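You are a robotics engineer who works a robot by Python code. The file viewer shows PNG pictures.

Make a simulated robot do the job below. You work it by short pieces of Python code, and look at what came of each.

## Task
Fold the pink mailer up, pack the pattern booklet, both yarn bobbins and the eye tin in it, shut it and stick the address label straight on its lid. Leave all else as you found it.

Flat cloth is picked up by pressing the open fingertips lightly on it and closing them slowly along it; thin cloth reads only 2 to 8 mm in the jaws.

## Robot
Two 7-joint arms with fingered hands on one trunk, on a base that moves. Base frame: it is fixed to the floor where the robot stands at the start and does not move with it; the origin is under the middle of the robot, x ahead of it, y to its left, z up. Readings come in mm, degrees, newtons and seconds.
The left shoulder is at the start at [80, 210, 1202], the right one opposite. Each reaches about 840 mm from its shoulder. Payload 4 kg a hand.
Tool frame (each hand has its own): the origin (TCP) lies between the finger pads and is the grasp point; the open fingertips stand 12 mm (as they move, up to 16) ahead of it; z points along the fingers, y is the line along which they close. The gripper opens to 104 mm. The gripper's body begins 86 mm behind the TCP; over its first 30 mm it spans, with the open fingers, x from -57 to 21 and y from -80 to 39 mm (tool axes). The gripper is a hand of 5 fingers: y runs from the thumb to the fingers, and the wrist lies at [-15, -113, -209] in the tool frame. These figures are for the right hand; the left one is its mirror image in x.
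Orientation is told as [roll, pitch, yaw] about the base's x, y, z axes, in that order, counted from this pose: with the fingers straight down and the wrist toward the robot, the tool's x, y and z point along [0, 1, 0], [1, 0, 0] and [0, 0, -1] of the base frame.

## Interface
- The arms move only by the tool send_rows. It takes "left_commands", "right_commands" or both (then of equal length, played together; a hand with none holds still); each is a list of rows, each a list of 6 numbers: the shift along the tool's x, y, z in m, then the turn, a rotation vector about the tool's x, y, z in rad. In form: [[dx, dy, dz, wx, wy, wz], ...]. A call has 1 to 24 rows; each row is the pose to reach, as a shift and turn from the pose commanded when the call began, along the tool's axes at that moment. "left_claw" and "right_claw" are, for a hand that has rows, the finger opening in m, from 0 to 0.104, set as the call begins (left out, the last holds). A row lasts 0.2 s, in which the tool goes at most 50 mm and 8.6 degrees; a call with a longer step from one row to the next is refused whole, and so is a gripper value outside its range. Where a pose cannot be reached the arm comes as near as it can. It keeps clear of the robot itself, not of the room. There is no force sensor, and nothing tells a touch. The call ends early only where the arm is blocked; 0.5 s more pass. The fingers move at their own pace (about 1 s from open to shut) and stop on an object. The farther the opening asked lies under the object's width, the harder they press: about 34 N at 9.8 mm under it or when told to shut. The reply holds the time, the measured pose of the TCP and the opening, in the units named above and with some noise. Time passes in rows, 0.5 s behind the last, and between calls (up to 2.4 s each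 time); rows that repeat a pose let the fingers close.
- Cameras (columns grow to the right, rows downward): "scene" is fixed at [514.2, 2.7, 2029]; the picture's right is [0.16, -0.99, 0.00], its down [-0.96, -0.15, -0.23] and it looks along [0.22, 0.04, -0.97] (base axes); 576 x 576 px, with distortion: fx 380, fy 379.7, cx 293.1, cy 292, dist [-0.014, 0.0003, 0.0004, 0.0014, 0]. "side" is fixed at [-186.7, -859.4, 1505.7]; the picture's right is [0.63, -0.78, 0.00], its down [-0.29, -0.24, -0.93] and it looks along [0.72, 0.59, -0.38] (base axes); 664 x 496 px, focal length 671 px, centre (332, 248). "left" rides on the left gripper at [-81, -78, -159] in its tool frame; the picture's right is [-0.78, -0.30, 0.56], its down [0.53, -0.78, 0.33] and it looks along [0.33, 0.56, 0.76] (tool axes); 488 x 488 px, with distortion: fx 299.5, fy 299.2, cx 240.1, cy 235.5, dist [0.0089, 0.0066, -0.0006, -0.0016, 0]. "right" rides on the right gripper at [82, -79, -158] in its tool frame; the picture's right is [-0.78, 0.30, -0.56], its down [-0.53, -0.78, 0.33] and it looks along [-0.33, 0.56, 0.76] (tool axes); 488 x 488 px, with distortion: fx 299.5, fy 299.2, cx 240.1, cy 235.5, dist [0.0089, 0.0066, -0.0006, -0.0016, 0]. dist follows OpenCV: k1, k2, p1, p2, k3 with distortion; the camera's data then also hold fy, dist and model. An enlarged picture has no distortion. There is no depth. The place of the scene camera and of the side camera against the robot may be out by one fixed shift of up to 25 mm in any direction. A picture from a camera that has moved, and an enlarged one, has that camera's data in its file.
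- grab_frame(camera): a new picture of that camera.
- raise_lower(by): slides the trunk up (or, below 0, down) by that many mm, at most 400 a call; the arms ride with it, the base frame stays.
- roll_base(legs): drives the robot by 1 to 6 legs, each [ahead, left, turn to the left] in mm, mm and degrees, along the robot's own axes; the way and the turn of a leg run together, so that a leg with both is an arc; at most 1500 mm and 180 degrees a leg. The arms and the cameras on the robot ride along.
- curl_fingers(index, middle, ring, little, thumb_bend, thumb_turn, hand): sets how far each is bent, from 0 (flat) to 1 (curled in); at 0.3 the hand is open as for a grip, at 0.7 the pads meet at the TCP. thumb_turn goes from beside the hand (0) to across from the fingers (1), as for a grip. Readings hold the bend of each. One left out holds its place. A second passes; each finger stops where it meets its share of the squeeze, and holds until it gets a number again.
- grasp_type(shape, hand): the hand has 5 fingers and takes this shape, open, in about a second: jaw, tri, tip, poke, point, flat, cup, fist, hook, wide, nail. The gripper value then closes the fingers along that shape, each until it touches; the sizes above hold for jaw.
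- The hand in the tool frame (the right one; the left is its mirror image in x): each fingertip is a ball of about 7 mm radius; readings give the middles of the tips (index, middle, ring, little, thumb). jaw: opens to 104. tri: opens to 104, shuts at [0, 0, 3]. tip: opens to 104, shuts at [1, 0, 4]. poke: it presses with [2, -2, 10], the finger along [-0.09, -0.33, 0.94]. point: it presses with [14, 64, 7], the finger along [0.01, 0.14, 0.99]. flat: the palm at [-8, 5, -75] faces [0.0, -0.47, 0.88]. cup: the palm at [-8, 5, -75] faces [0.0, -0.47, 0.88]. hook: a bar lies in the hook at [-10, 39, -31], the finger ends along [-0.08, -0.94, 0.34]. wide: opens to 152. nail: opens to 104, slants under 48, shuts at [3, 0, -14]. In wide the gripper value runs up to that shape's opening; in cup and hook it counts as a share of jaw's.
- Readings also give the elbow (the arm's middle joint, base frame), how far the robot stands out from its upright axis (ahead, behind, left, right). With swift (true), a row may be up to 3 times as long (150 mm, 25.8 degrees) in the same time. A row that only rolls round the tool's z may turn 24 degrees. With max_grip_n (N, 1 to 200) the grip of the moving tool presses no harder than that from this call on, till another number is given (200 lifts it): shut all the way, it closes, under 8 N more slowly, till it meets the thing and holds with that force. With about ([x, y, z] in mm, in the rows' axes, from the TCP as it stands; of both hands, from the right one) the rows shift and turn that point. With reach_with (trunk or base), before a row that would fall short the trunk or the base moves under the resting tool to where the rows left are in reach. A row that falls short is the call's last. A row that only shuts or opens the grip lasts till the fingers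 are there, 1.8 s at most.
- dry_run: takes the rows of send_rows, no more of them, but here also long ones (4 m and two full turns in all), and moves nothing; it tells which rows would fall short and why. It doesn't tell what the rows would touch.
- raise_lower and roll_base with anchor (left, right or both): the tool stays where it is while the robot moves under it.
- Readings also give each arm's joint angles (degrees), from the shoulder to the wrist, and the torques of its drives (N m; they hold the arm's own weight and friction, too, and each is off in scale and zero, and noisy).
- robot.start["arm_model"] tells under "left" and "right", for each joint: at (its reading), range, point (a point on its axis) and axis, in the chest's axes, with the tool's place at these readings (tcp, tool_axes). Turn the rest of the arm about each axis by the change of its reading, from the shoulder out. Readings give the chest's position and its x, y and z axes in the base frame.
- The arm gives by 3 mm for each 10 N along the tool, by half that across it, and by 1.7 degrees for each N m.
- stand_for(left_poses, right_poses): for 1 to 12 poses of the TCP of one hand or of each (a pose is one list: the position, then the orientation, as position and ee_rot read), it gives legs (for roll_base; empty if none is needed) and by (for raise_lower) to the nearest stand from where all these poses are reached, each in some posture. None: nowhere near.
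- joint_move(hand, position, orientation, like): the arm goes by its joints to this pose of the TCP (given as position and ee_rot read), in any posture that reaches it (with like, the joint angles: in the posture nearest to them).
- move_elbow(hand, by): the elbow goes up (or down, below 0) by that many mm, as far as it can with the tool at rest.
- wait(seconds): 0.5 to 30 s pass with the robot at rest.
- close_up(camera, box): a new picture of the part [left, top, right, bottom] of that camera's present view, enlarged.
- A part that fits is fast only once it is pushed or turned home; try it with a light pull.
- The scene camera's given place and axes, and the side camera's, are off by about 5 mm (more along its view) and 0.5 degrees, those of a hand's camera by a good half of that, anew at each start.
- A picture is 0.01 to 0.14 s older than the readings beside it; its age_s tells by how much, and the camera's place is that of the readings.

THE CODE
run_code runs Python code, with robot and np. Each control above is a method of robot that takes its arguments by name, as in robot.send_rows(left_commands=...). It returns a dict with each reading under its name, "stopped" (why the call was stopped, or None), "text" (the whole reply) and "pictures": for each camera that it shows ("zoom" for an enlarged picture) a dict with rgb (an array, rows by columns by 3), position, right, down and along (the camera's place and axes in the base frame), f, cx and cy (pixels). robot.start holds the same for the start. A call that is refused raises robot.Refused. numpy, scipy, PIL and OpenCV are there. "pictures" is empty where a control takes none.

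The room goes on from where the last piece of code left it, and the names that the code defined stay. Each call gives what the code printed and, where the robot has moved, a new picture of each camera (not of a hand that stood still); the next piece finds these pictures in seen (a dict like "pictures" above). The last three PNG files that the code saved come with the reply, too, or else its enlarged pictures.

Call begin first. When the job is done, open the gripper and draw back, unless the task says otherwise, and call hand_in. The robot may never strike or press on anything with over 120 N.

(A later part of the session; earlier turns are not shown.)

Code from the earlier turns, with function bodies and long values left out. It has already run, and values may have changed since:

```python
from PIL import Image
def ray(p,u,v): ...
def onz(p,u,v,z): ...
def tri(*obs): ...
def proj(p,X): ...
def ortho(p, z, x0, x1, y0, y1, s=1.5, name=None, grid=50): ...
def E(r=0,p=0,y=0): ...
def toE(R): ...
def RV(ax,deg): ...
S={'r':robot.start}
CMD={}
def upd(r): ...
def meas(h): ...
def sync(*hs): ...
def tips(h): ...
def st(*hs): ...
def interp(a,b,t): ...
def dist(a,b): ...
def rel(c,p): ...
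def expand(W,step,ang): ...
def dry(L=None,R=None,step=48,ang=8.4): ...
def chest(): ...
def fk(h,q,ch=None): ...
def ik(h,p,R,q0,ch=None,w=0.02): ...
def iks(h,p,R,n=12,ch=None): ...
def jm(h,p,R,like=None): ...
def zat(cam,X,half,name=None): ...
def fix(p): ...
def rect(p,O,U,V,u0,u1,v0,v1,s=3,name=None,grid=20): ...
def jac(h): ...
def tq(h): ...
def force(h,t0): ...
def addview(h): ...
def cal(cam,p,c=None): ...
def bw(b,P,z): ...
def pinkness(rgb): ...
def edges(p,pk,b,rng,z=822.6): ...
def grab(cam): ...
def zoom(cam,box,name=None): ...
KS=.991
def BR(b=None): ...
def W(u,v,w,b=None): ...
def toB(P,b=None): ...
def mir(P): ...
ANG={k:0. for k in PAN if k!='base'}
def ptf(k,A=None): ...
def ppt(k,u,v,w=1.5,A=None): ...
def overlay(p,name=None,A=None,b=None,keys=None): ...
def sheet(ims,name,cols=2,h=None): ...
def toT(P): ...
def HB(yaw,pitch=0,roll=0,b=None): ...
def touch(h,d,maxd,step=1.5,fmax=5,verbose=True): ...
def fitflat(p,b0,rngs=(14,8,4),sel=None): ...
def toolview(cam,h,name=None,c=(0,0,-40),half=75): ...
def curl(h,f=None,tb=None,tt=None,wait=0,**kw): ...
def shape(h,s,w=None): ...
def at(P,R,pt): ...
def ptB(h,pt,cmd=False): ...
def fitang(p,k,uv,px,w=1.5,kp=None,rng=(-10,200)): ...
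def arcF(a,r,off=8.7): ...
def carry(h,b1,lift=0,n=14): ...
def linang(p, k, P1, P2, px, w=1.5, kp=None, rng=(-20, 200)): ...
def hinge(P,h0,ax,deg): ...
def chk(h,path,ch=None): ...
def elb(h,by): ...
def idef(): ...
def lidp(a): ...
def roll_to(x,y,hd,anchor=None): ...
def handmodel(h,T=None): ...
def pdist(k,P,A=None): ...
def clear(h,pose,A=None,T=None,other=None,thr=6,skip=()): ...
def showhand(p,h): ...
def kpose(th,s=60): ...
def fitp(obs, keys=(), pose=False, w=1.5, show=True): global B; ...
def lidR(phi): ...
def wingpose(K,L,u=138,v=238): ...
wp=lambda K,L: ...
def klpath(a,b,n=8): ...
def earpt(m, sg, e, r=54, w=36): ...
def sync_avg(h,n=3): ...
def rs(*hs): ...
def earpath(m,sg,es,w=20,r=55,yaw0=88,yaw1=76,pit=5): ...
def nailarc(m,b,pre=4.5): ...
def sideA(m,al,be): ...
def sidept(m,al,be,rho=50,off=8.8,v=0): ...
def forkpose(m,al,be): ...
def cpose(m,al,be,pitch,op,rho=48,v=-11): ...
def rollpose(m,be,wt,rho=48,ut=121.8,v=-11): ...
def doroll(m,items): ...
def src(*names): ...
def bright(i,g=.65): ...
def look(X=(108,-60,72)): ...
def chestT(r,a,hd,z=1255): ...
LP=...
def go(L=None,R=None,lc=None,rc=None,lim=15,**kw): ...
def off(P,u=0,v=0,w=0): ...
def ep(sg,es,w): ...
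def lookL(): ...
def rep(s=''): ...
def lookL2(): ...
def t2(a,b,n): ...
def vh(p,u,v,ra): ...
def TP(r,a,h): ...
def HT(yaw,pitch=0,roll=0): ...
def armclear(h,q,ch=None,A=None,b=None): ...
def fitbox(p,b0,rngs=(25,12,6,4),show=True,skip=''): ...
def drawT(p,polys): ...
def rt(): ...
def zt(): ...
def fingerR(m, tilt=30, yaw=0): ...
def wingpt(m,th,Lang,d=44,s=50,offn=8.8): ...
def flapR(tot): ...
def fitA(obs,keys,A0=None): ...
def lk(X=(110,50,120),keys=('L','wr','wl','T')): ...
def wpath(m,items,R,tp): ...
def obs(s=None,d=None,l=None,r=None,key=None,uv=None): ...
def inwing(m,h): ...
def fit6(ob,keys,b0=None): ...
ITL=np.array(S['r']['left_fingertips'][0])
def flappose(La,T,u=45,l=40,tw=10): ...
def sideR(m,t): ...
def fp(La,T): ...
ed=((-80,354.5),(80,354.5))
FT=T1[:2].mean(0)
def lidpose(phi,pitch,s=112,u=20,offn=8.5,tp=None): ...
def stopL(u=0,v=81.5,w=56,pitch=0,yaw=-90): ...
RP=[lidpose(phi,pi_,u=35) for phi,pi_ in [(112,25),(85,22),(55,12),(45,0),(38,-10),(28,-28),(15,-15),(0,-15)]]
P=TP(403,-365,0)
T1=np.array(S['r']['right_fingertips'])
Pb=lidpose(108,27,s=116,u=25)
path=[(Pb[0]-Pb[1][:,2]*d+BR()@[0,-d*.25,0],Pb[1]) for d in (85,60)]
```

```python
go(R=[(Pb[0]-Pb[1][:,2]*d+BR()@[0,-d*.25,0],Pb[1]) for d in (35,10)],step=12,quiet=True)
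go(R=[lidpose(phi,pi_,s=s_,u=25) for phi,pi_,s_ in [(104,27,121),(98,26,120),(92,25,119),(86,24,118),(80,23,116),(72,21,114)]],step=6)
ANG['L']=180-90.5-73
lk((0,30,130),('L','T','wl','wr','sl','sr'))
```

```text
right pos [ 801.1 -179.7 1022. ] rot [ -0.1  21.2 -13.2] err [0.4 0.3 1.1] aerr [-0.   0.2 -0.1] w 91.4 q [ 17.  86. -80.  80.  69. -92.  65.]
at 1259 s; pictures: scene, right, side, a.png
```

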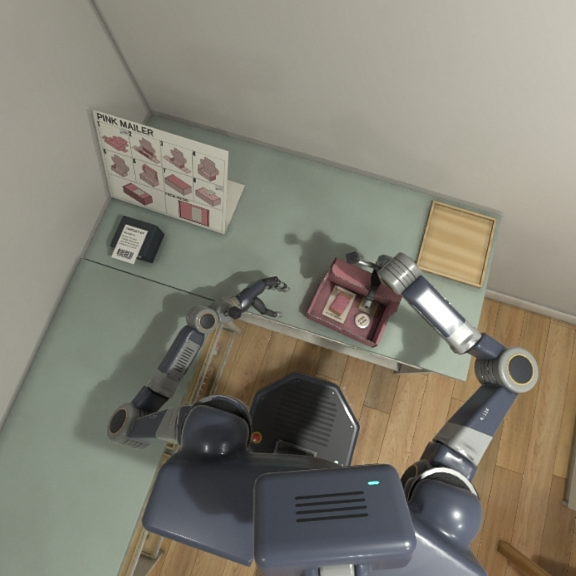

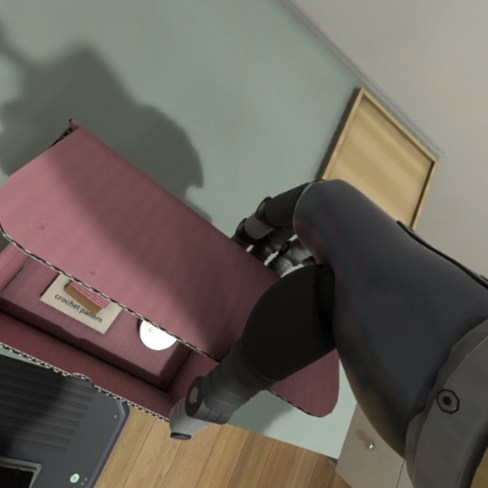

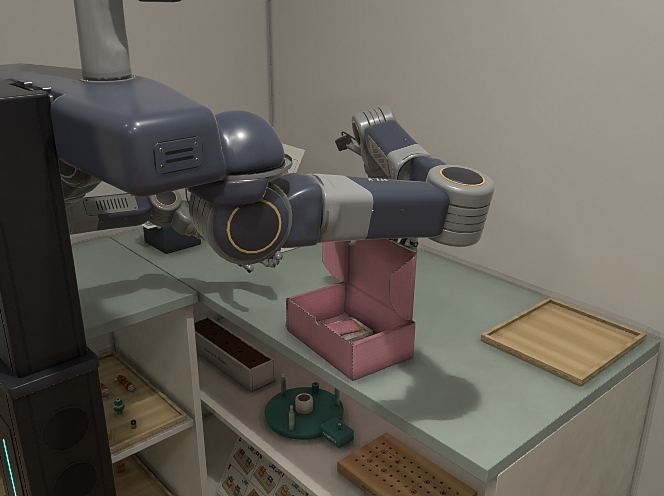

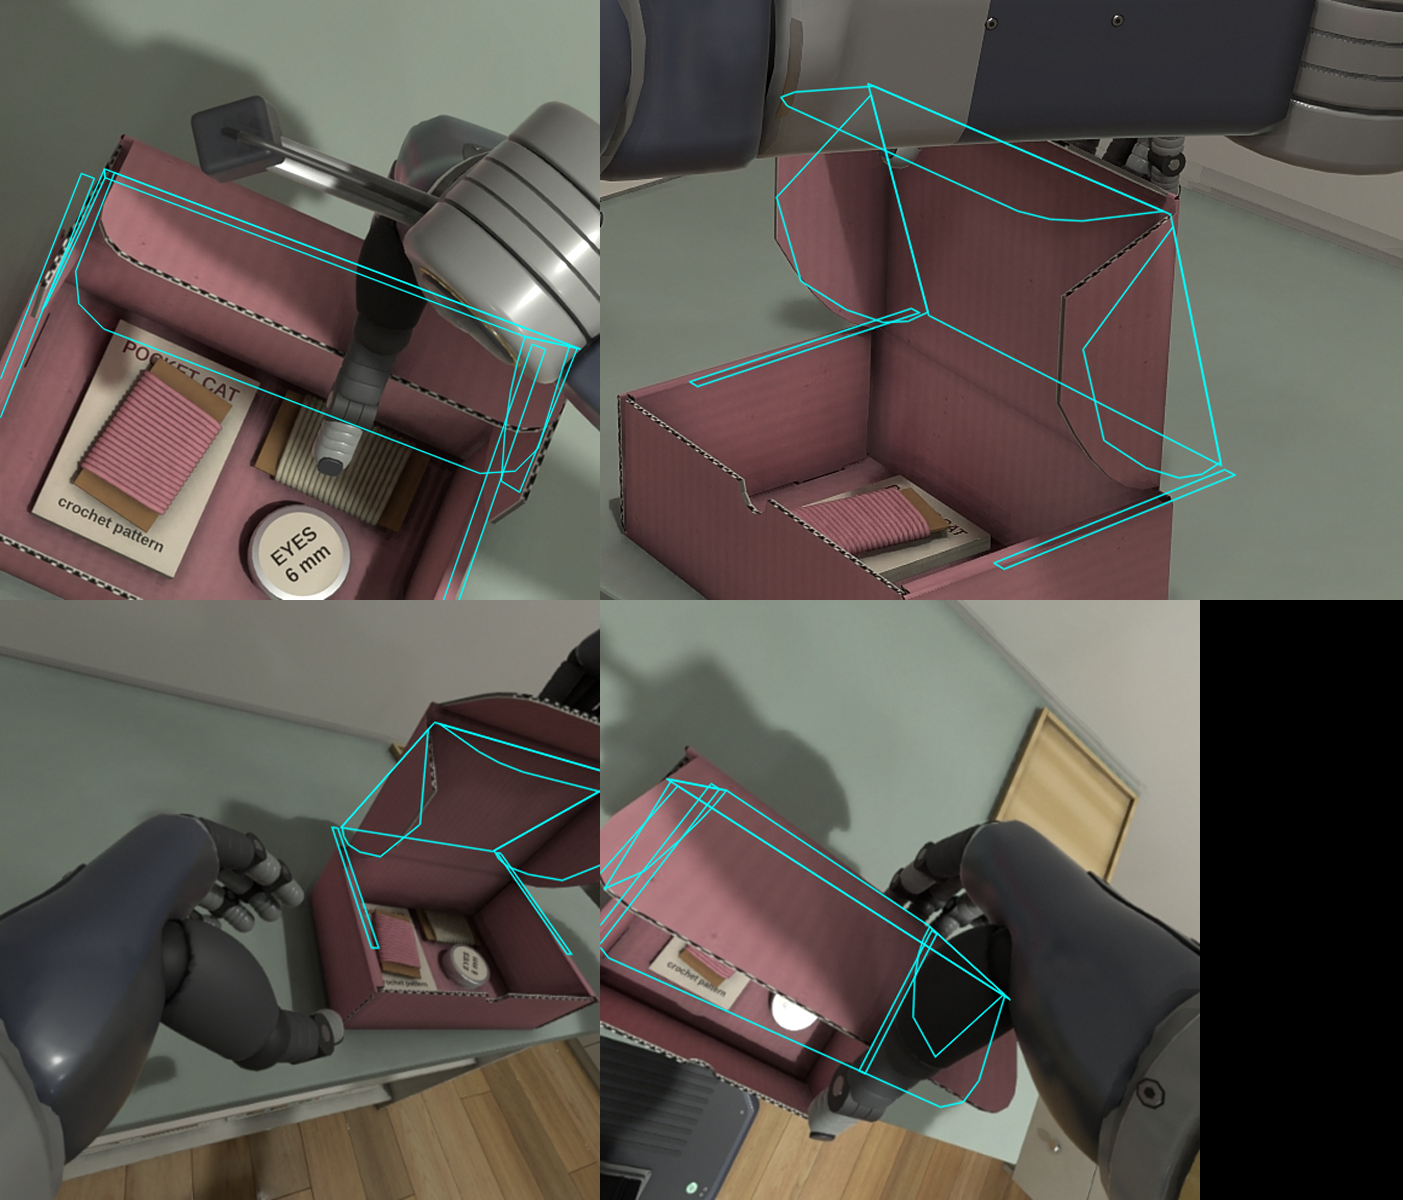

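```python
p=zat('scene',W(0,-20,40),66)
b0=np.r_[W(0,-44,0)[:2],-16.5]
B=fitbox(p,b0,(22,10,6,4),skip='r')
fitp(obs(s=(124,136),l=(433,704),r=(688,748),key='L',uv=(-103.5,286.5))+obs(d=(1178,197),key='L',uv=(103.5,286.5))+obs(s=(300,336),key='T',uv=ed),('L','T'))
print(toB(tips('right')).round(), [toT(W(u,-73,0)).round() for u in (-115,115)])
Image.fromarray(overlay(p,keys=('F','L','T','sl','sr','wl','wr'))).save('a.png')
TC=np.array([[-6,7,4],[11,7,4],[27,8,0],[42,10,-12],[0,-8,3.]])
for yaw in (0,-15,-30):
  for pitch in (-45,-60):
    P=at(W(30,-83,52),HB(yaw,pitch),[6,7,4])
    print(yaw,pitch,[clear('left',P,{**ANG,'L':La},TC,other=CMD['right'],thr=12) for La in (0,40,52)]); chk('left',[P,off(P,v=50)])
```

```text
fitbox [ 755.4 -144.4  -16.3] T [407.  97.] 33 0.06
{'L': -2.6, 'T': 61.3} [ 755.4 -144.4  -16.3] res [-2.2 -0.9  0.4  0.1  2.4  1.2 -0.1  3.  -0. ]
[[ 13.  83. 185.]
 [ 31.  85. 185.]
 [ 48.  86. 191.]
 [ 62. 106. 199.]
 [ 22. -12. 231.]] [array([283.,  40.,   0.]), array([511.,   9.,   0.])]
0 -45 ['F:mid 1', 'F:mid 1', 'F:mid 1, T:midP 5']
left [  37.   28. -136.   98.  -63.  -89.  102.] e 0.0 mg 11 elbow [-277. -310.  160.]
left [  40.   25. -126.   95.  -64.  -76.   98.] e 0.0 mg 21 elbow [-272. -328.  151.]
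0 -60 ['table:wrist 7, F:mid 1', 'table:wrist 7, F:mid 1', 'table:wrist 7, F:mid 1']
left [  38.   24. -139.   85.  100.   92.  -68.] e 0.0 mg 8 elbow [-264. -324.  149.]
left [  41.   21. -129.   82.   96.   80.  -67.] e 0.0 mg 18 elbow [-259. -341.  143.]
-15 -45 ['F:ring -3', 'F:ring -3', 'F:ring -3, T:midP 4']
left [  43.   41. -145.  104.  -63.  -76.  108.] e 0.0 mg 2 elbow [-328. -287.  201.]
left [  48.   37. -135.  100.  -63.  -62.  105.] e 0.0 mg 12 elbow [-327. -311.  189.]
-15 -60 ['table:wrist 7, F:ring -2', 'table:wrist 7, F:ring -2', 'table:wrist 7, F:ring -2']
left [  30.   40. -147.   90.  107.   92.  -58.] e 3.0 mg 0 elbow [-294. -253.  200.]
left [  49.   32. -139.   87.   93.   68.  -57.] e 0.0 mg 8 elbow [-312. -325.  173.]
-30 -45 ['F:lit -9', 'F:lit -9', 'F:lit -9, T:palm -2']
left [  56.   48. -147.  105.  107.   52.  -65.] e 2.5 mg 0 elbow [-373. -314.  229.]
left [  60.   43. -137.  100.  105.   37.  -66.] e 0.0 mg 10 elbow [-362. -340.  207.]
-30 -60 ['table:wrist 7, F:ring -7', 'table:wrist 7, F:ring -7', 'table:wrist 7, F:ring -7']
left [  57.   40. -147.   91.   80.   57.  -45.] e 19.8 mg 0 elbow [-352. -330.  201.]
left [  60.   38. -141.   88.   75.   51.  -40.] e 0.0 mg 6 elbow [-347. -344.  192.]
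at 1259 s; pictures: a.png
```

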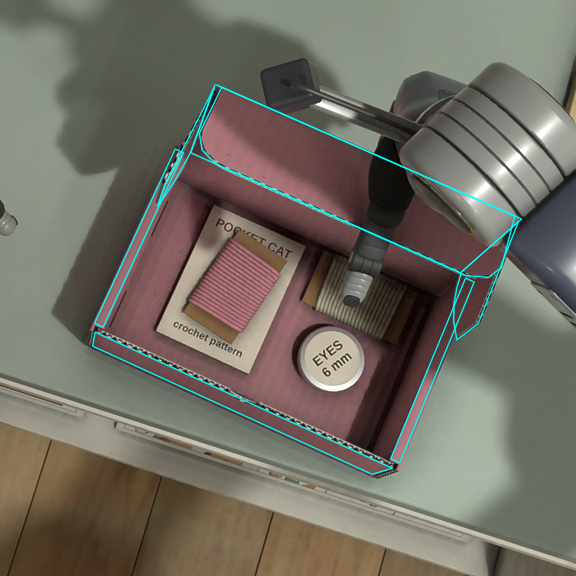

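```python
TPt=np.array([[-11.3,92.9,-21.1],[9.4,-7.4,-57.9],[25.2,-10,-63],[36.3,-9.6,-67],[-18.2,31,-26.8]])
for tilt in (20,30,40):
  for yaw in (-15,-25):
    R_=fingerR(-1,tilt,yaw); P=at(W(28,-83,58),R_,ITL)
    print(tilt,yaw,[clear('left',P,{**ANG,'L':La},TPt,other=CMD['right'],thr=14) for La in (0,40,52)]); chk('left',[P,off(P,v=50)])
```

```text
20 -15 ['F:idxP -2', 'F:idxP -2', 'F:idxP -2']
left [  79.   36. -109.   88.  108.  -68.   -2.] e 0.0 mg 28 elbow [-341. -418.  179.]
left [ 63.  26. -83.  79.  98. -79.   1.] e 0.0 mg 36 elbow [-290. -385.  148.]
20 -25 ['F:idx -1', 'F:idx -1', 'F:idx -1']
left [  84.   44. -125.   96.  117.  -47.   -3.] e 0.0 mg 22 elbow [-375. -432.  210.]
left [  79.   31. -106.   88.  103.  -61.    4.] e 0.0 mg 28 elbow [-319. -418.  163.]
30 -15 ['F:idx -2', 'F:idx -2', 'F:idx -2, T:palm 2']
left [  75.   40. -107.   96.   99.  -66.   14.] e 0.0 mg 32 elbow [-359. -403.  193.]
left [ 62.  33. -87.  86.  93. -75.  14.] e 0.0 mg 40 elbow [-319. -370.  167.]
30 -25 ['F:idx -1', 'F:idx -1', 'F:idx -1']
left [  79.   49. -122.  104.  103.  -44.   19.] e 0.0 mg 25 elbow [-393. -411.  228.]
left [  74.   34. -102.   95.   91.  -62.   22.] e 0.0 mg 33 elbow [-330. -403.  171.]
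40 -15 ['F:idx -3', 'F:idx -3', 'F:idx -3, T:palm -10']
left [  68.   44. -103.  102.   90.  -67.   30.] e 0.0 mg 39 elbow [-369. -377.  205.]
left [ 56.  41. -89.  92.  90. -72.  28.] e 0.0 mg 43 elbow [-346. -340.  193.]
40 -25 ['F:idx -1', 'F:idx -1', 'F:idx -1, T:palm 1']
left [  72.   50. -115.  109.   86.  -50.   42.] e 0.0 mg 32 elbow [-394. -387.  231.]
left [ 65.  36. -96. 100.  80. -66.  39.] e 0.0 mg 42 elbow [-336. -376.  177.]
at 1259 s; pictures: none, as the robot has not moved
```

```python
shape('left','point'); curl('left',[.02,None,None,None],wait=.4)
LP=fingerR(-1,24,-24)
path=[at(W(-175,-90,125),LP,ITL),at(W(-130,-115,95),LP,ITL),at(W(-50,-112,62),LP,ITL),at(W(28,-100,58),LP,ITL)]
for P in path: print(clear('left',P,other=CMD['right'],thr=14))
chk('left',path)
go(L=path,step=20); rs('left')
print(toB(tips('left'))[0],toB(tips('right'))[:3])
lk((0,-20,100),('F','L','T'))
```

```text
left point [[-13.4, 61.3, 0.0], [9.1, -8.1, -58.4], [24.8, -9.8, -62.6], [37.3, -10.2, -67.2], [-17.6, 30.5, -26.7]]
Traceback (most recent call last):
  File "code214", line 1, in <module>
    shape('left','point'); curl('left',[.02,None,None,None],wait=.4)
                           ~~~~^^^^^^^^^^^^^^^^^^^^^^^^^^^^^^^^^^^^^
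  File "code25", line 9, in curl
    if wait: r=upd(robot.wait(seconds=wait))
                   ~~~~~~~~~~^^^^^^^^^^^^^^
Refused: 0.4 is not a number from 0.5 to 30
at 1262 s; pictures: scene, left, side
```

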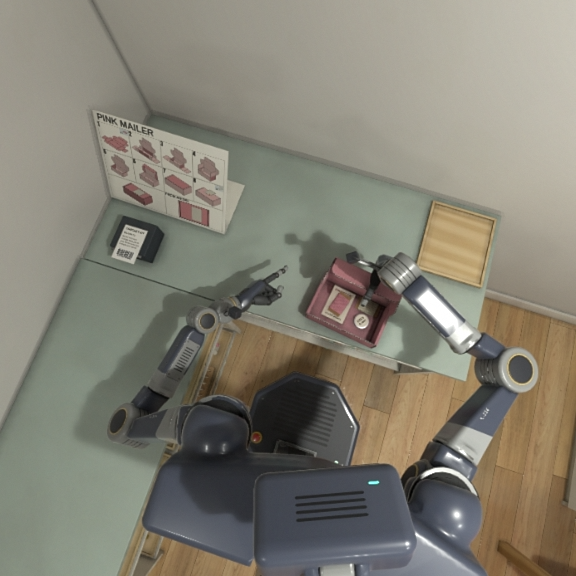

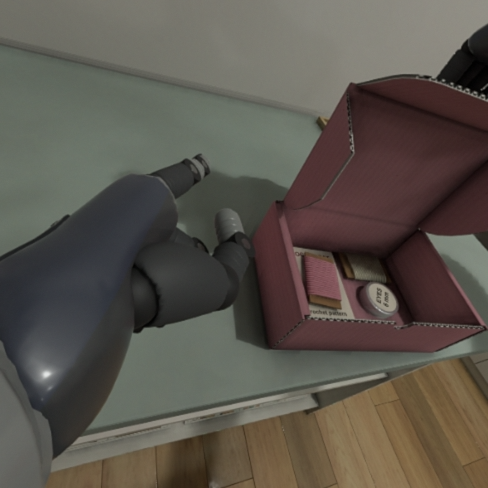

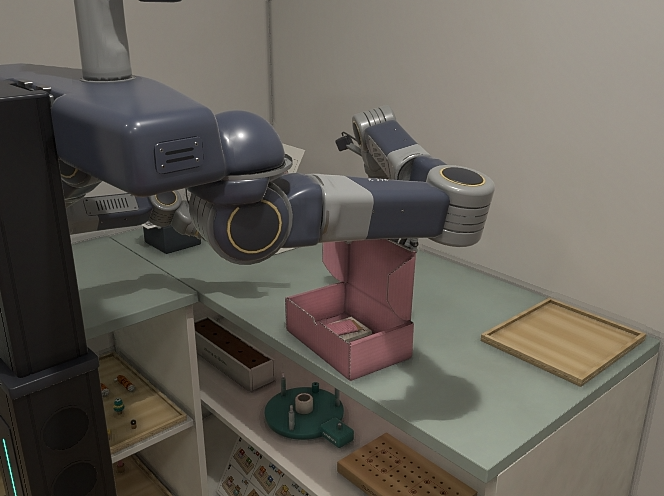

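```python
upd(robot.wait(seconds=.5))
p=zat('scene',W(0,-20,40),66); B=fitbox(p,B,(10,6,4),skip='r')
LP=fingerR(-1,24,-24)
path=[at(W(-175,-90,125),LP,ITL),at(W(-130,-115,95),LP,ITL),at(W(-50,-112,62),LP,ITL),at(W(28,-100,58),LP,ITL)]
for P in path: print(clear('left',P,other=CMD['right'],thr=14))
chk('left',path)
go(L=path,step=20); rs('left')
print(toB(tips('left'))[0],toB(tips('right'))[:3])
lk((0,-20,100),('F','L','T'))
```

```text
fitbox [ 754.  -142.4  -17.1] T [405.  95.] 33 0.07




left [  93.   57. -101.   87.  124.  -85.   -3.] e 0.0 mg 14 elbow [-396. -481.  258.]
left [  96.   60. -116.   93.  128.  -73.   -9.] e 0.0 mg 11 elbow [-403. -495.  278.]
left [  92.   55. -125.   98.  123.  -57.   -8.] e 0.0 mg 15 elbow [-398. -471.  257.]
left [  84.   49. -127.  101.  115.  -45.    2.] e 0.0 mg 20 elbow [-385. -434.  229.]
left pos [570.  -91.3 890.3] rot [-73.9  18.4 -40.7] err [ 0.1 -0.9 -0.8] aerr [ 0.3 -0.   0.1] w 48.5 q [  92.   41. -124.  101.  103.  -55.    7.]
left pos [570.6 -89.8 890.1] rot [-73.9  18.4 -40.7] err [ 0.7  0.6 -1. ] aerr [ 0.3 -0.   0.1] w 48.5 q [  92.   41. -125.  102.  103.  -55.    7.]
[ 25.9 -98.3  57. ] [[ 13.8  86.4 187.7]
 [ 30.   86.6 184.4]
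 [ 47.7  90.6 189.2]]
at 1267 s; pictures: scene, left, side, a.png
```

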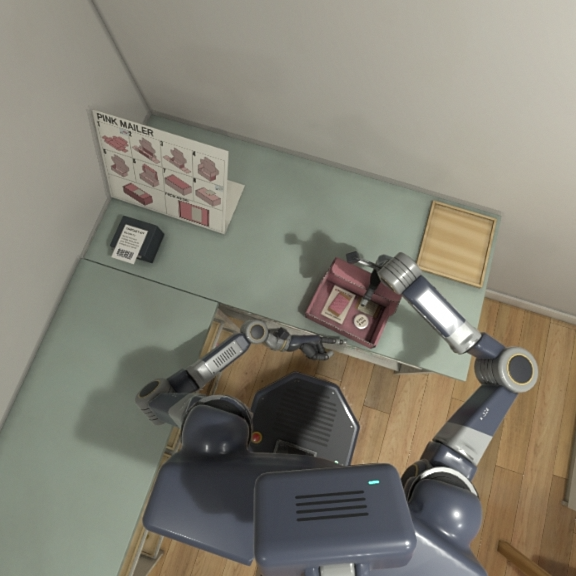

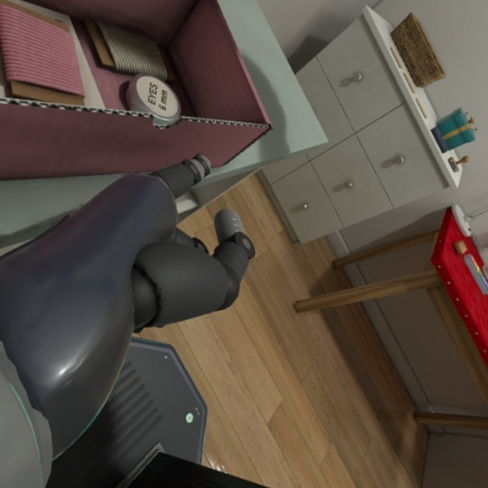

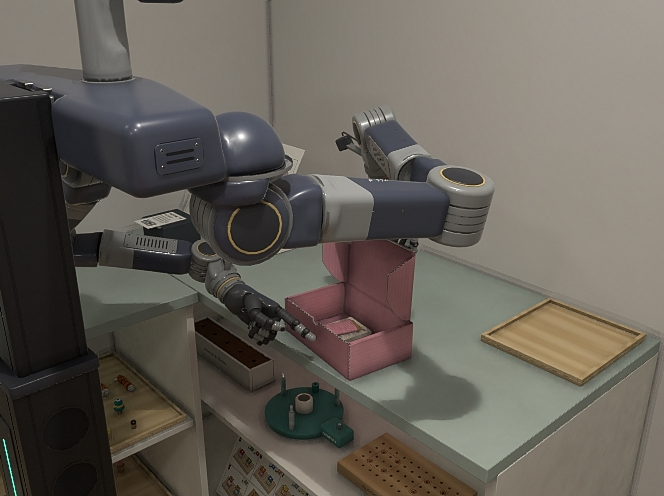

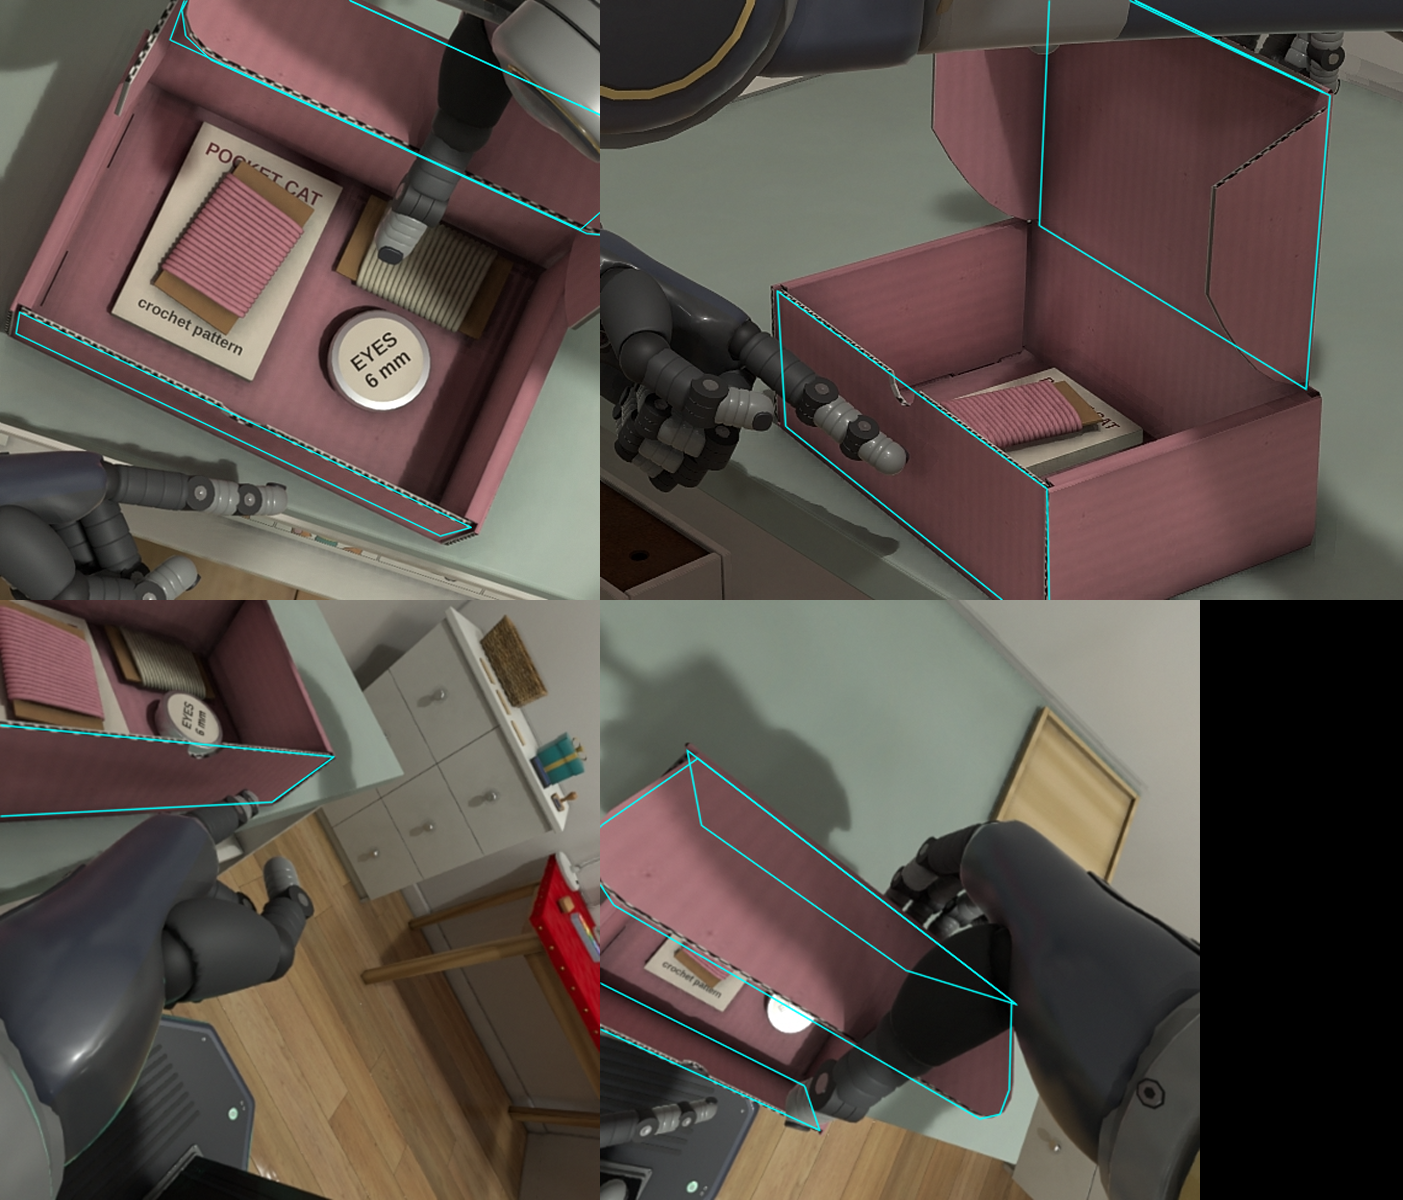

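```python
uR=toB(CMD['right'][0]+CMD['right'][1]@FT)[0]; print(uR)
def lidp(phi,pitch,s,dv=0,u=None,yaw=2): 
    P=at(W(*ppt('L',(uR if u is None else u)/KS,146+s/KS,1.5-8.5,{**ANG,'L':180-ANG['K']-phi})),HB(yaw,pitch),FT); return off(P,v=dv)
print(dist(lidp(92.5,21,113,yaw=4),CMD['right']))
go(L=at(W(28,-82,58),LP,ITL),step=6,quiet=True)
seq=[(88,21,112,10),(82,21,110,20),(76,20,108,30)]
go(L=[at(W(28,-80+dv,58),LP,ITL) for *_,dv in seq],R=[lidp(phi,pi_,s_,dv,yaw=3) for phi,pi_,s_,dv in seq],step=4)
p=zat('scene',W(0,0,40),66); B=fitbox(p,np.r_[W(0,26,0)[:2],B[2]],(20,10,6,4),skip='r')
ANG['L']=12
lk((0,0,110),('F','L','T','wl','wr'))
```

```text
22.85581275697807
(np.float64(1.5645643348816582), np.float64(0.10040060046688049))
left pos [ 617.7 -104.4  891. ] rot [-74.4  18.2 -41.1] err [ 0.1  0.8 -0.1] aerr [-0.2  0.2 -0.2] w 54.7 q [  79.   37. -111.   93.  104.  -58.    9.]
right pos [ 799.3 -178.8 1016.9] rot [  0.2  20.5 -14.1] err [0.4 0.1 0.7] aerr [ 0.3  0.4 -0. ] w 99.9 q [ 17.  85. -81.  81.  68. -92.  67.]
fitbox [ 797.5 -150.8  -20.4] T [407. 139.] 29 0.14
at 1272 s; pictures: scene, right, left, side, a.png
```

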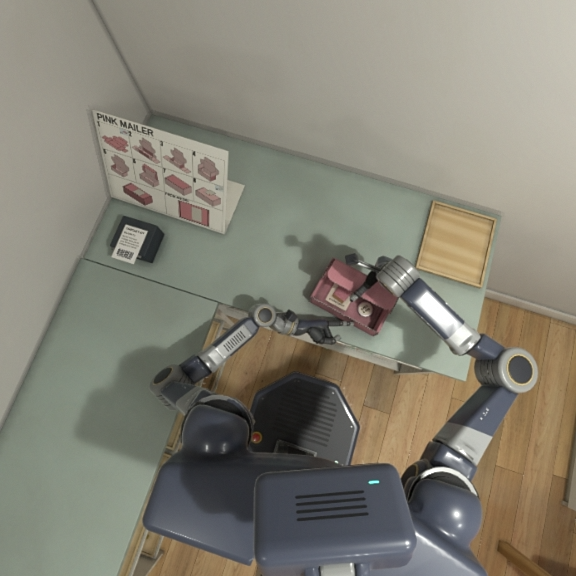

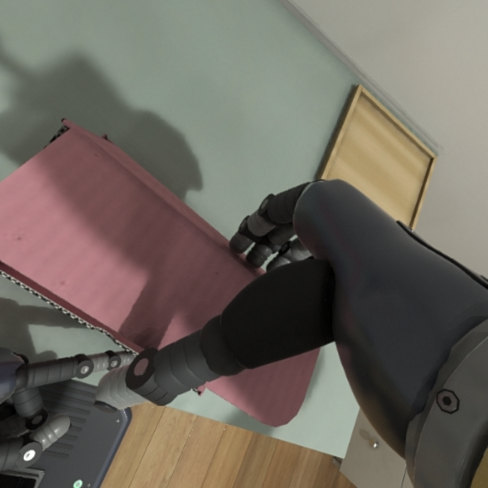

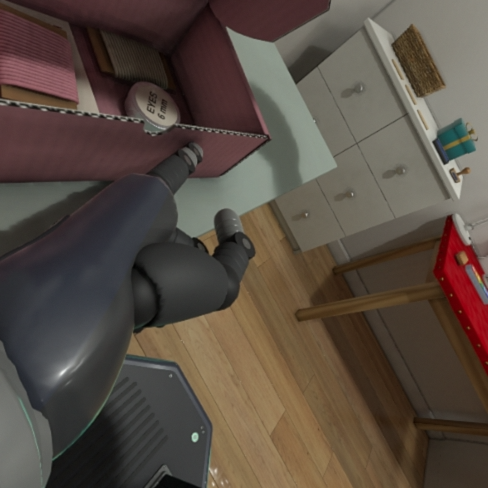

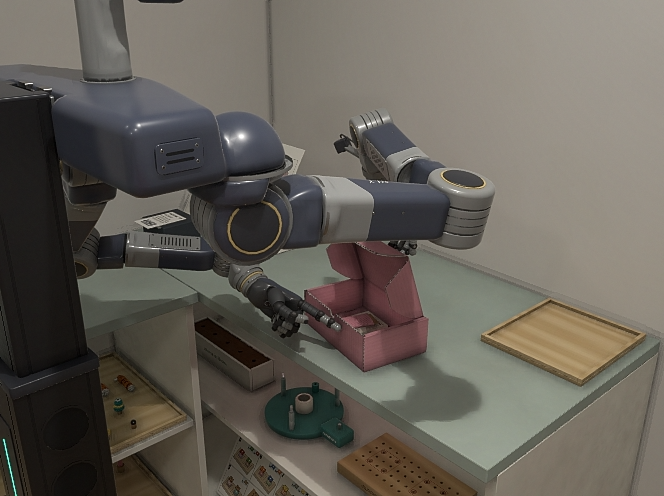

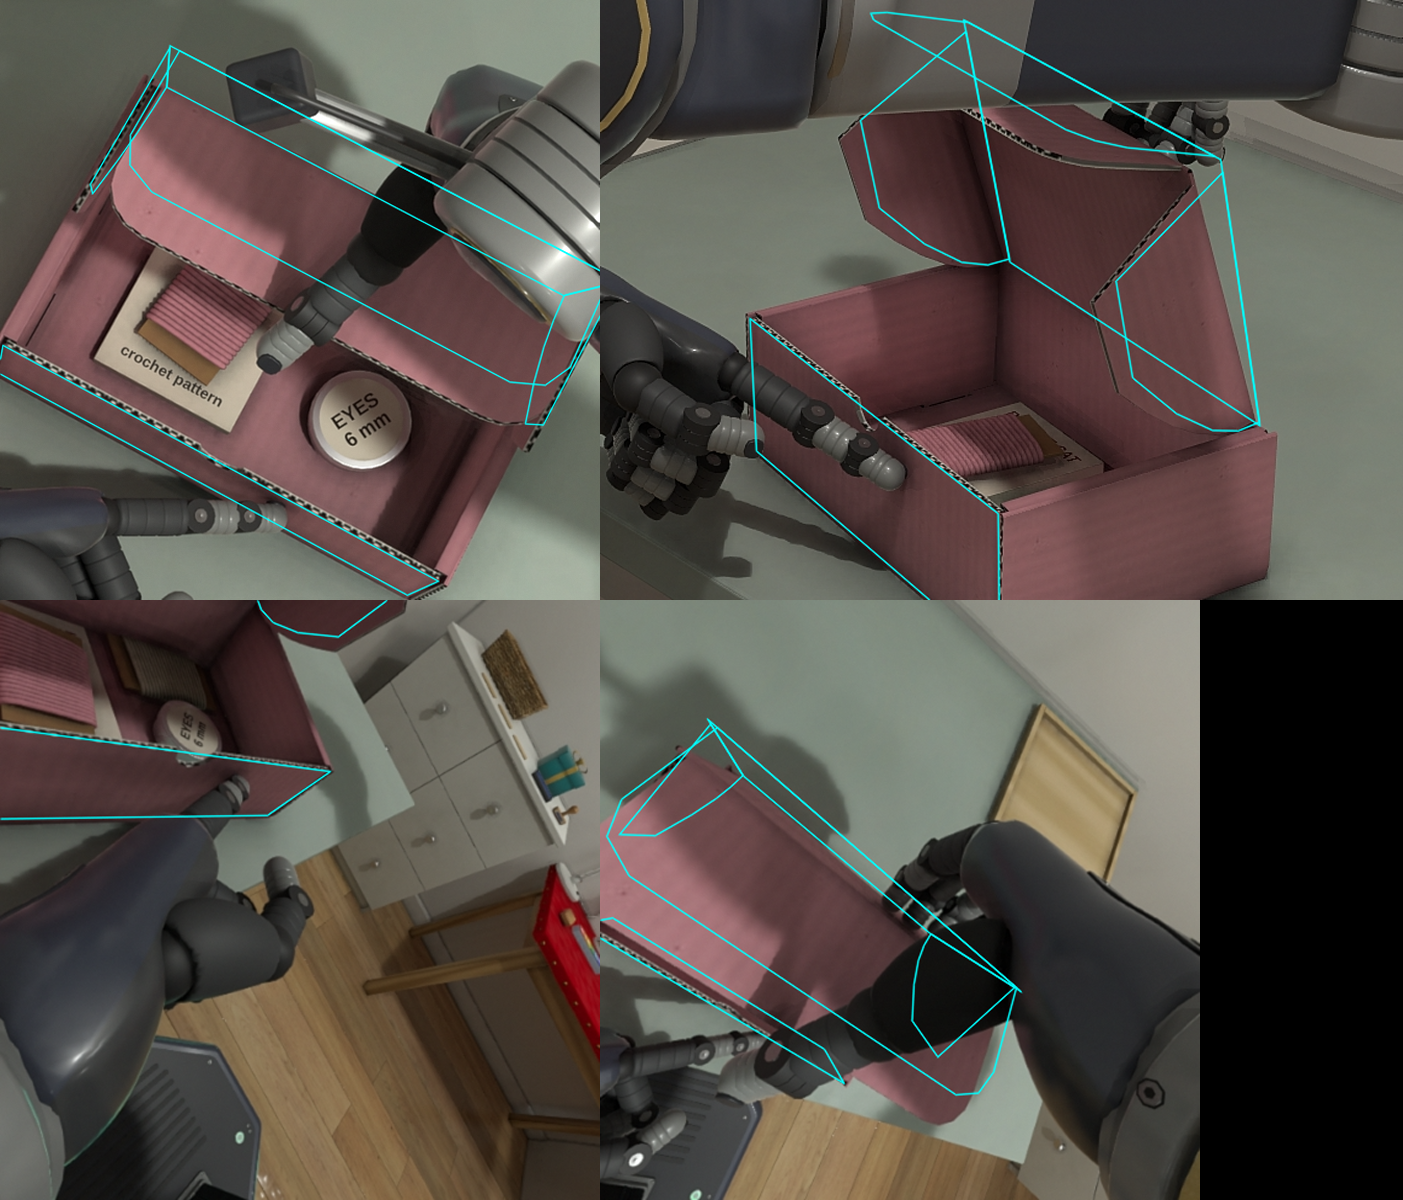

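```python
print(S['r']['right_fingertips'],S['r']['right_bend'],S['r']['left_fingertips'][0],S['r']['left_bend'])
fitp(obs(r=(678,747),key='L',uv=(-103.5,286.5))+obs(d=(1190,170),key='L',uv=(103.5,286.5))+obs(s=(200,265),key='T',uv=ed)+obs(s=(420,383),key='T',uv=ed),('L','T'))
print(toB(tips('right')).round(),toB(tips('left'))[0].round())
sheet([overlay(q,keys=('F','L','T','wl','wr')) for q in S['pics'][:2]]+[zat('side',W(105,40,80),25),zat('side',W(-105,40,80),25)],'a.png',2,600)
```

```text
[[4.8, 36.6, 2.9], [-11.4, 34.4, 3.9], [-28.4, 33.2, -0.2], [-43.2, 48.0, -15.3], [41.0, -71.4, -10.0]] [0.47, 0.5, 0.5, 0.4, 0.15, 0.72] [-11.9, 99.9, -29.2] [0.0, 1.0, 1.0, 1.0, 0.98, 0.87]
{'L': 18.6, 'T': 56.2} [ 797.5 -150.8  -20.4] res [ 2.4  1.   0.8  4.4 -0.3  0.3]
[[ 17.  44. 182.]
 [ 34.  43. 181.]
 [ 50.  46. 186.]
 [ 63.  66. 195.]
 [ -8. -56. 232.]] [ 32. -81.  58.]
Traceback (most recent call last):
  File "code217", line 4, in <module>
    sheet([overlay(q,keys=('F','L','T','wl','wr')) for q in S['pics'][:2]]+[zat('side',W(105,40,80),25),zat('side',W(-105,40,80),25)],'a.png',2,600)
    ~~~~~^^^^^^^^^^^^^^^^^^^^^^^^^^^^^^^^^^^^^^^^^^^^^^^^^^^^^^^^^^^^^^^^^^^^^^^^^^^^^^^^^^^^^^^^^^^^^^^^^^^^^^^^^^^^^^^^^^^^^^^^^^^^^^^^^^^^^^^^^^^
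  File "code20", line 43, in sheet
    h=h or max(i.shape[0] for i in ims); ims=[cv2.resize(i,(int(i.shape[1]*h/i.shape[0]),h),interpolation=cv2.INTER_CUBIC) for i in ims]
                                                                ^^^^^^^
AttributeError: 'dict' object has no attribute 'shape'
at 1272 s; pictures: 1733_zoom.png, 1735_zoom.png
```

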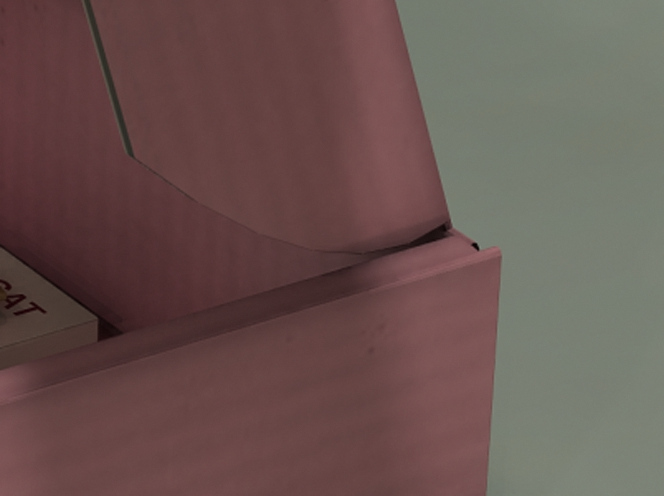

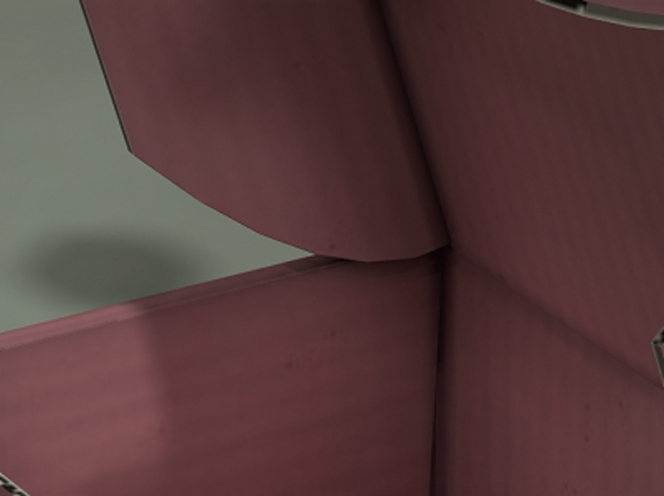

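```python
curl('right',None,.2,1,wait=.5)
uR=toB(CMD['right'][0]+CMD['right'][1]@FT)[0]; print(uR,toB(CMD['right'][0]+CMD['right'][1]@FT), toB(tips('right'))[:2].mean(0))
print(toB(lidp(69,20,113,yaw=6)[0]),toB(CMD['right'][0]))
go(R=[lidp(phi,pi_,s_,yaw=y_) for phi,pi_,s_,y_ in [(67,19,113,5),(62,17,112,4),(58,15,111,3),(54,13,110,2)]],step=4)
p=zat('scene',W(0,0,40),66); B=fitbox(p,B,(14,8,4),skip='r')
ANG['L']=33
lk((0,0,110),('F','L','T'))
print(S['r']['right_fingertips'],S['r']['left_fingertips'][0])
sheet([zat('side',W(105,30,80),35)['rgb'],zat('side',W(-105,30,80),35)['rgb']],'b.png',2,500)
```

```text
right [0.49, 0.49, 0.5, 0.4, 0.35, 0.94] [[6.1, 35.3, 3.3], [-10.2, 34.4, 3.8], [-28.4, 33.2, -0.2], [-43.2, 48.0, -15.3], [5.1, -60.5, 1.0]]
25.433618579709034 [ 25.4  40.8 181.2] [ 24.8  43.5 182.6]
[ 25.7   9.  198.2] [ 25.9  11.1 196.5]
right pos [ 773.2 -168.2  999. ] rot [ -0.2  13.1 -18.5] err [ 0.7 -1.4 -0.6] aerr [-0.2  0.2 -0. ] w 80.8 q [ 18.  83. -85.  93.  60. -92.  83.]
fitbox [ 794.1 -148.5  -19. ] T [405. 135.] 35 0.12
[[7.0, 26.7, 4.9], [-10.9, 26.2, 3.3], [-27.0, 33.4, 0.3], [-43.2, 48.0, -15.3], [4.8, -68.2, -2.2]] [-12.1, 97.4, -26.9]
at 1277 s; pictures: scene, right, side, a.png, b.png
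```

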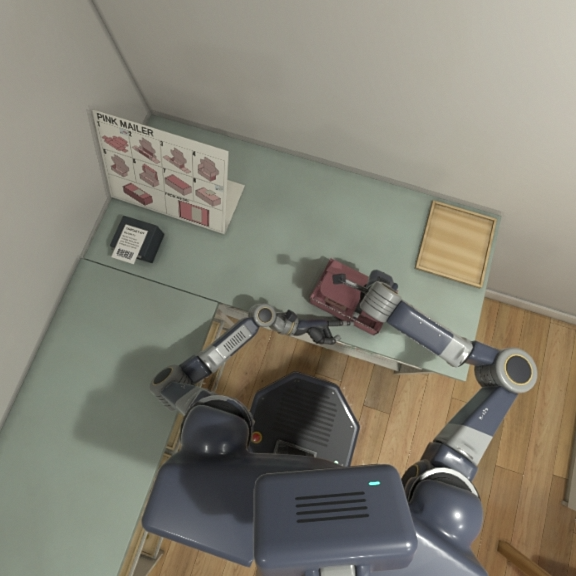

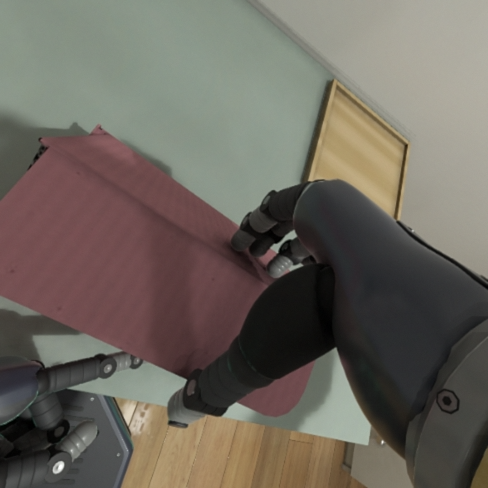

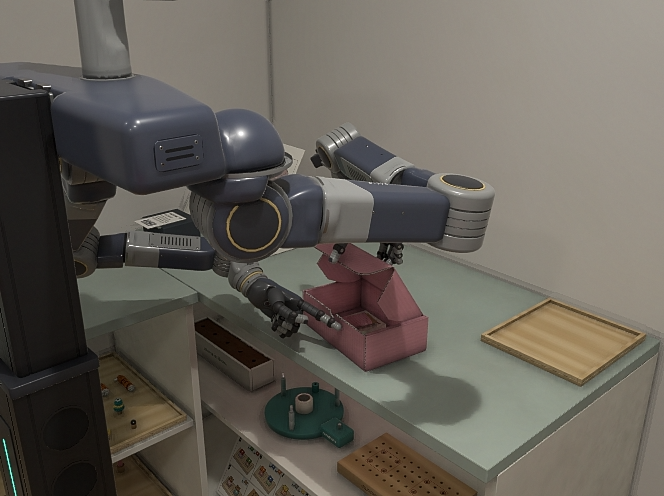

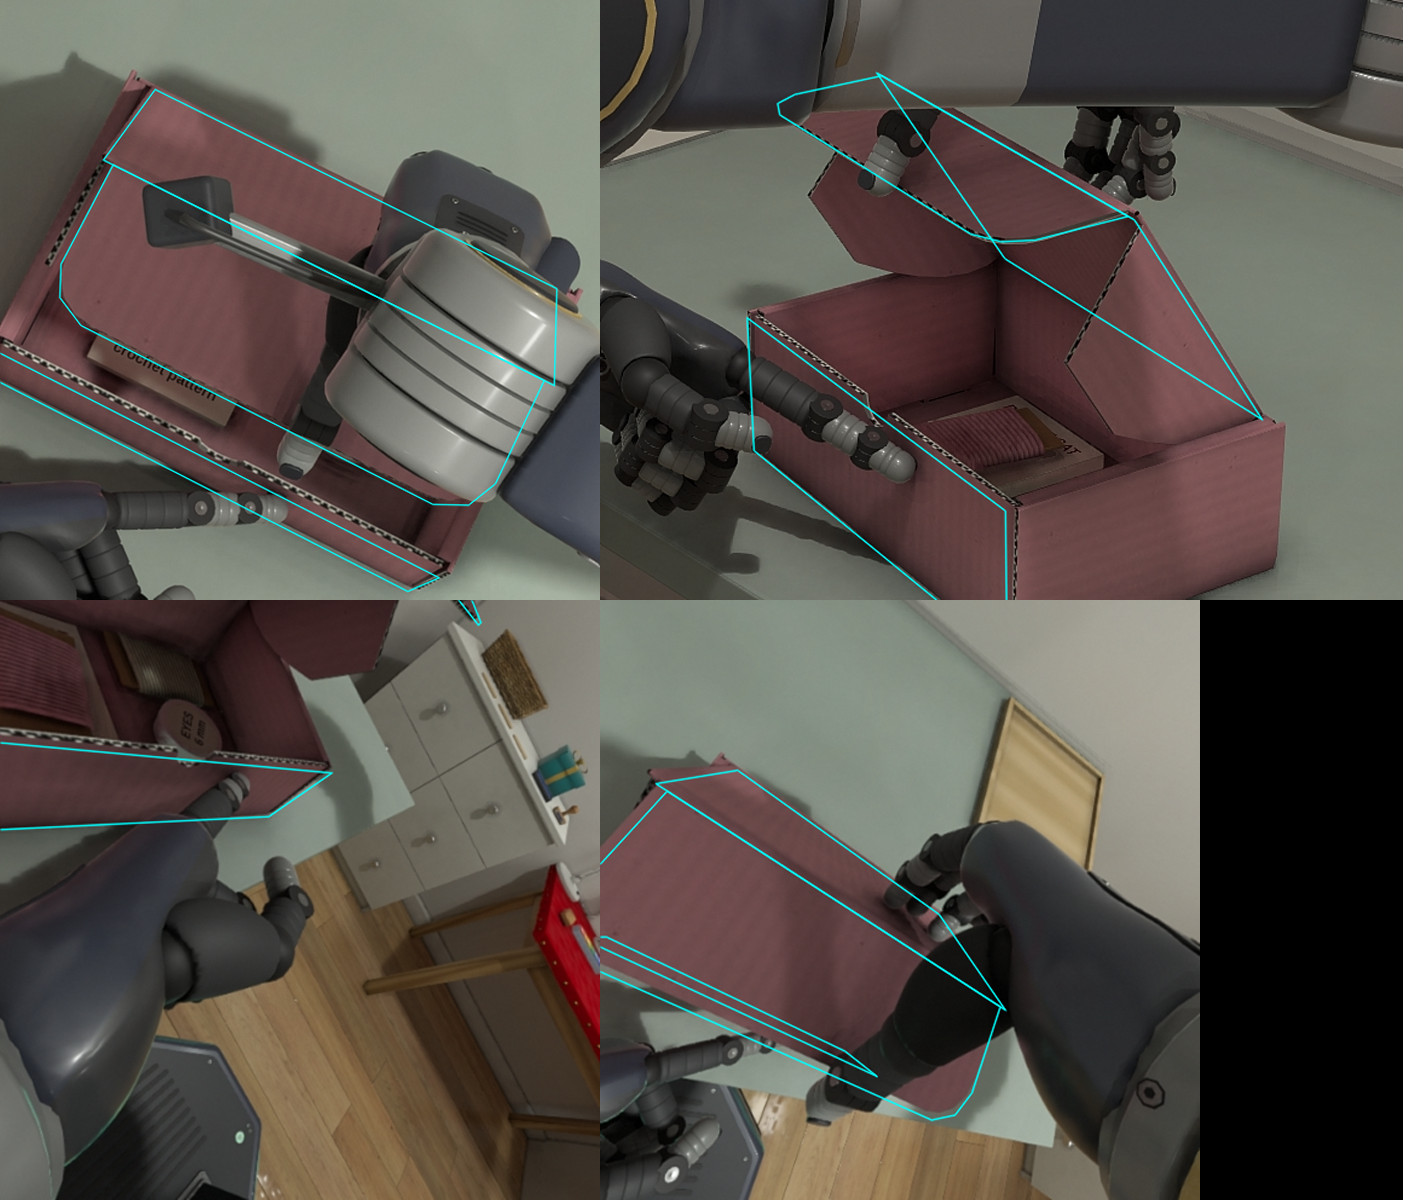

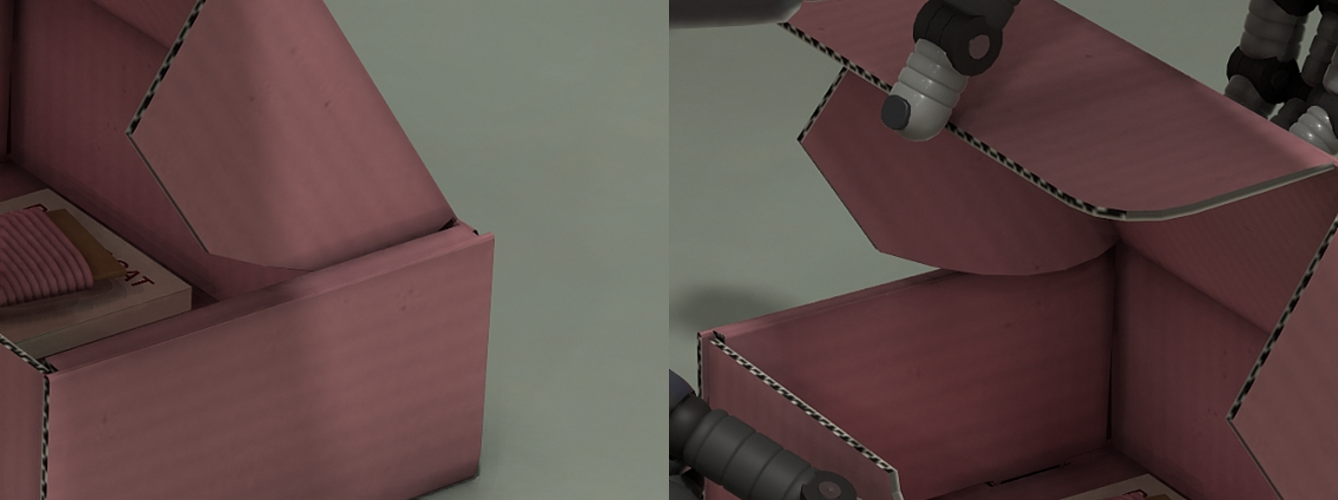

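```python
pd=zat('side',W(60,0,60),70)
B=fitbox(p,np.r_[W(0,4,0)[:2],-20],(8,5,3),skip='r')
sheet([overlay(q,keys=('F','or','L','sl','sr')) for q in (p,pd)],'b.png',2,600)
uR=toB(CMD['right'][0]+CMD['right'][1]@FT)[0]
print(toB(CMD['right'][0]+CMD['right'][1]@FT),toB(tips('right')).round(),toB(tips('left'))[0].round())
```

```text
fitbox [ 794.  -148.5  -19. ] T [405. 135.] 34 0.14
[ 26.8  16.8 168.3] [[ 18.  12. 168.]
 [ 36.  12. 170.]
 [ 52.  19. 172.]
 [ 68.  37. 183.]
 [ 21. -79. 197.]] [ 32. -82.  59.]
at 1277 s; pictures: b.png
```

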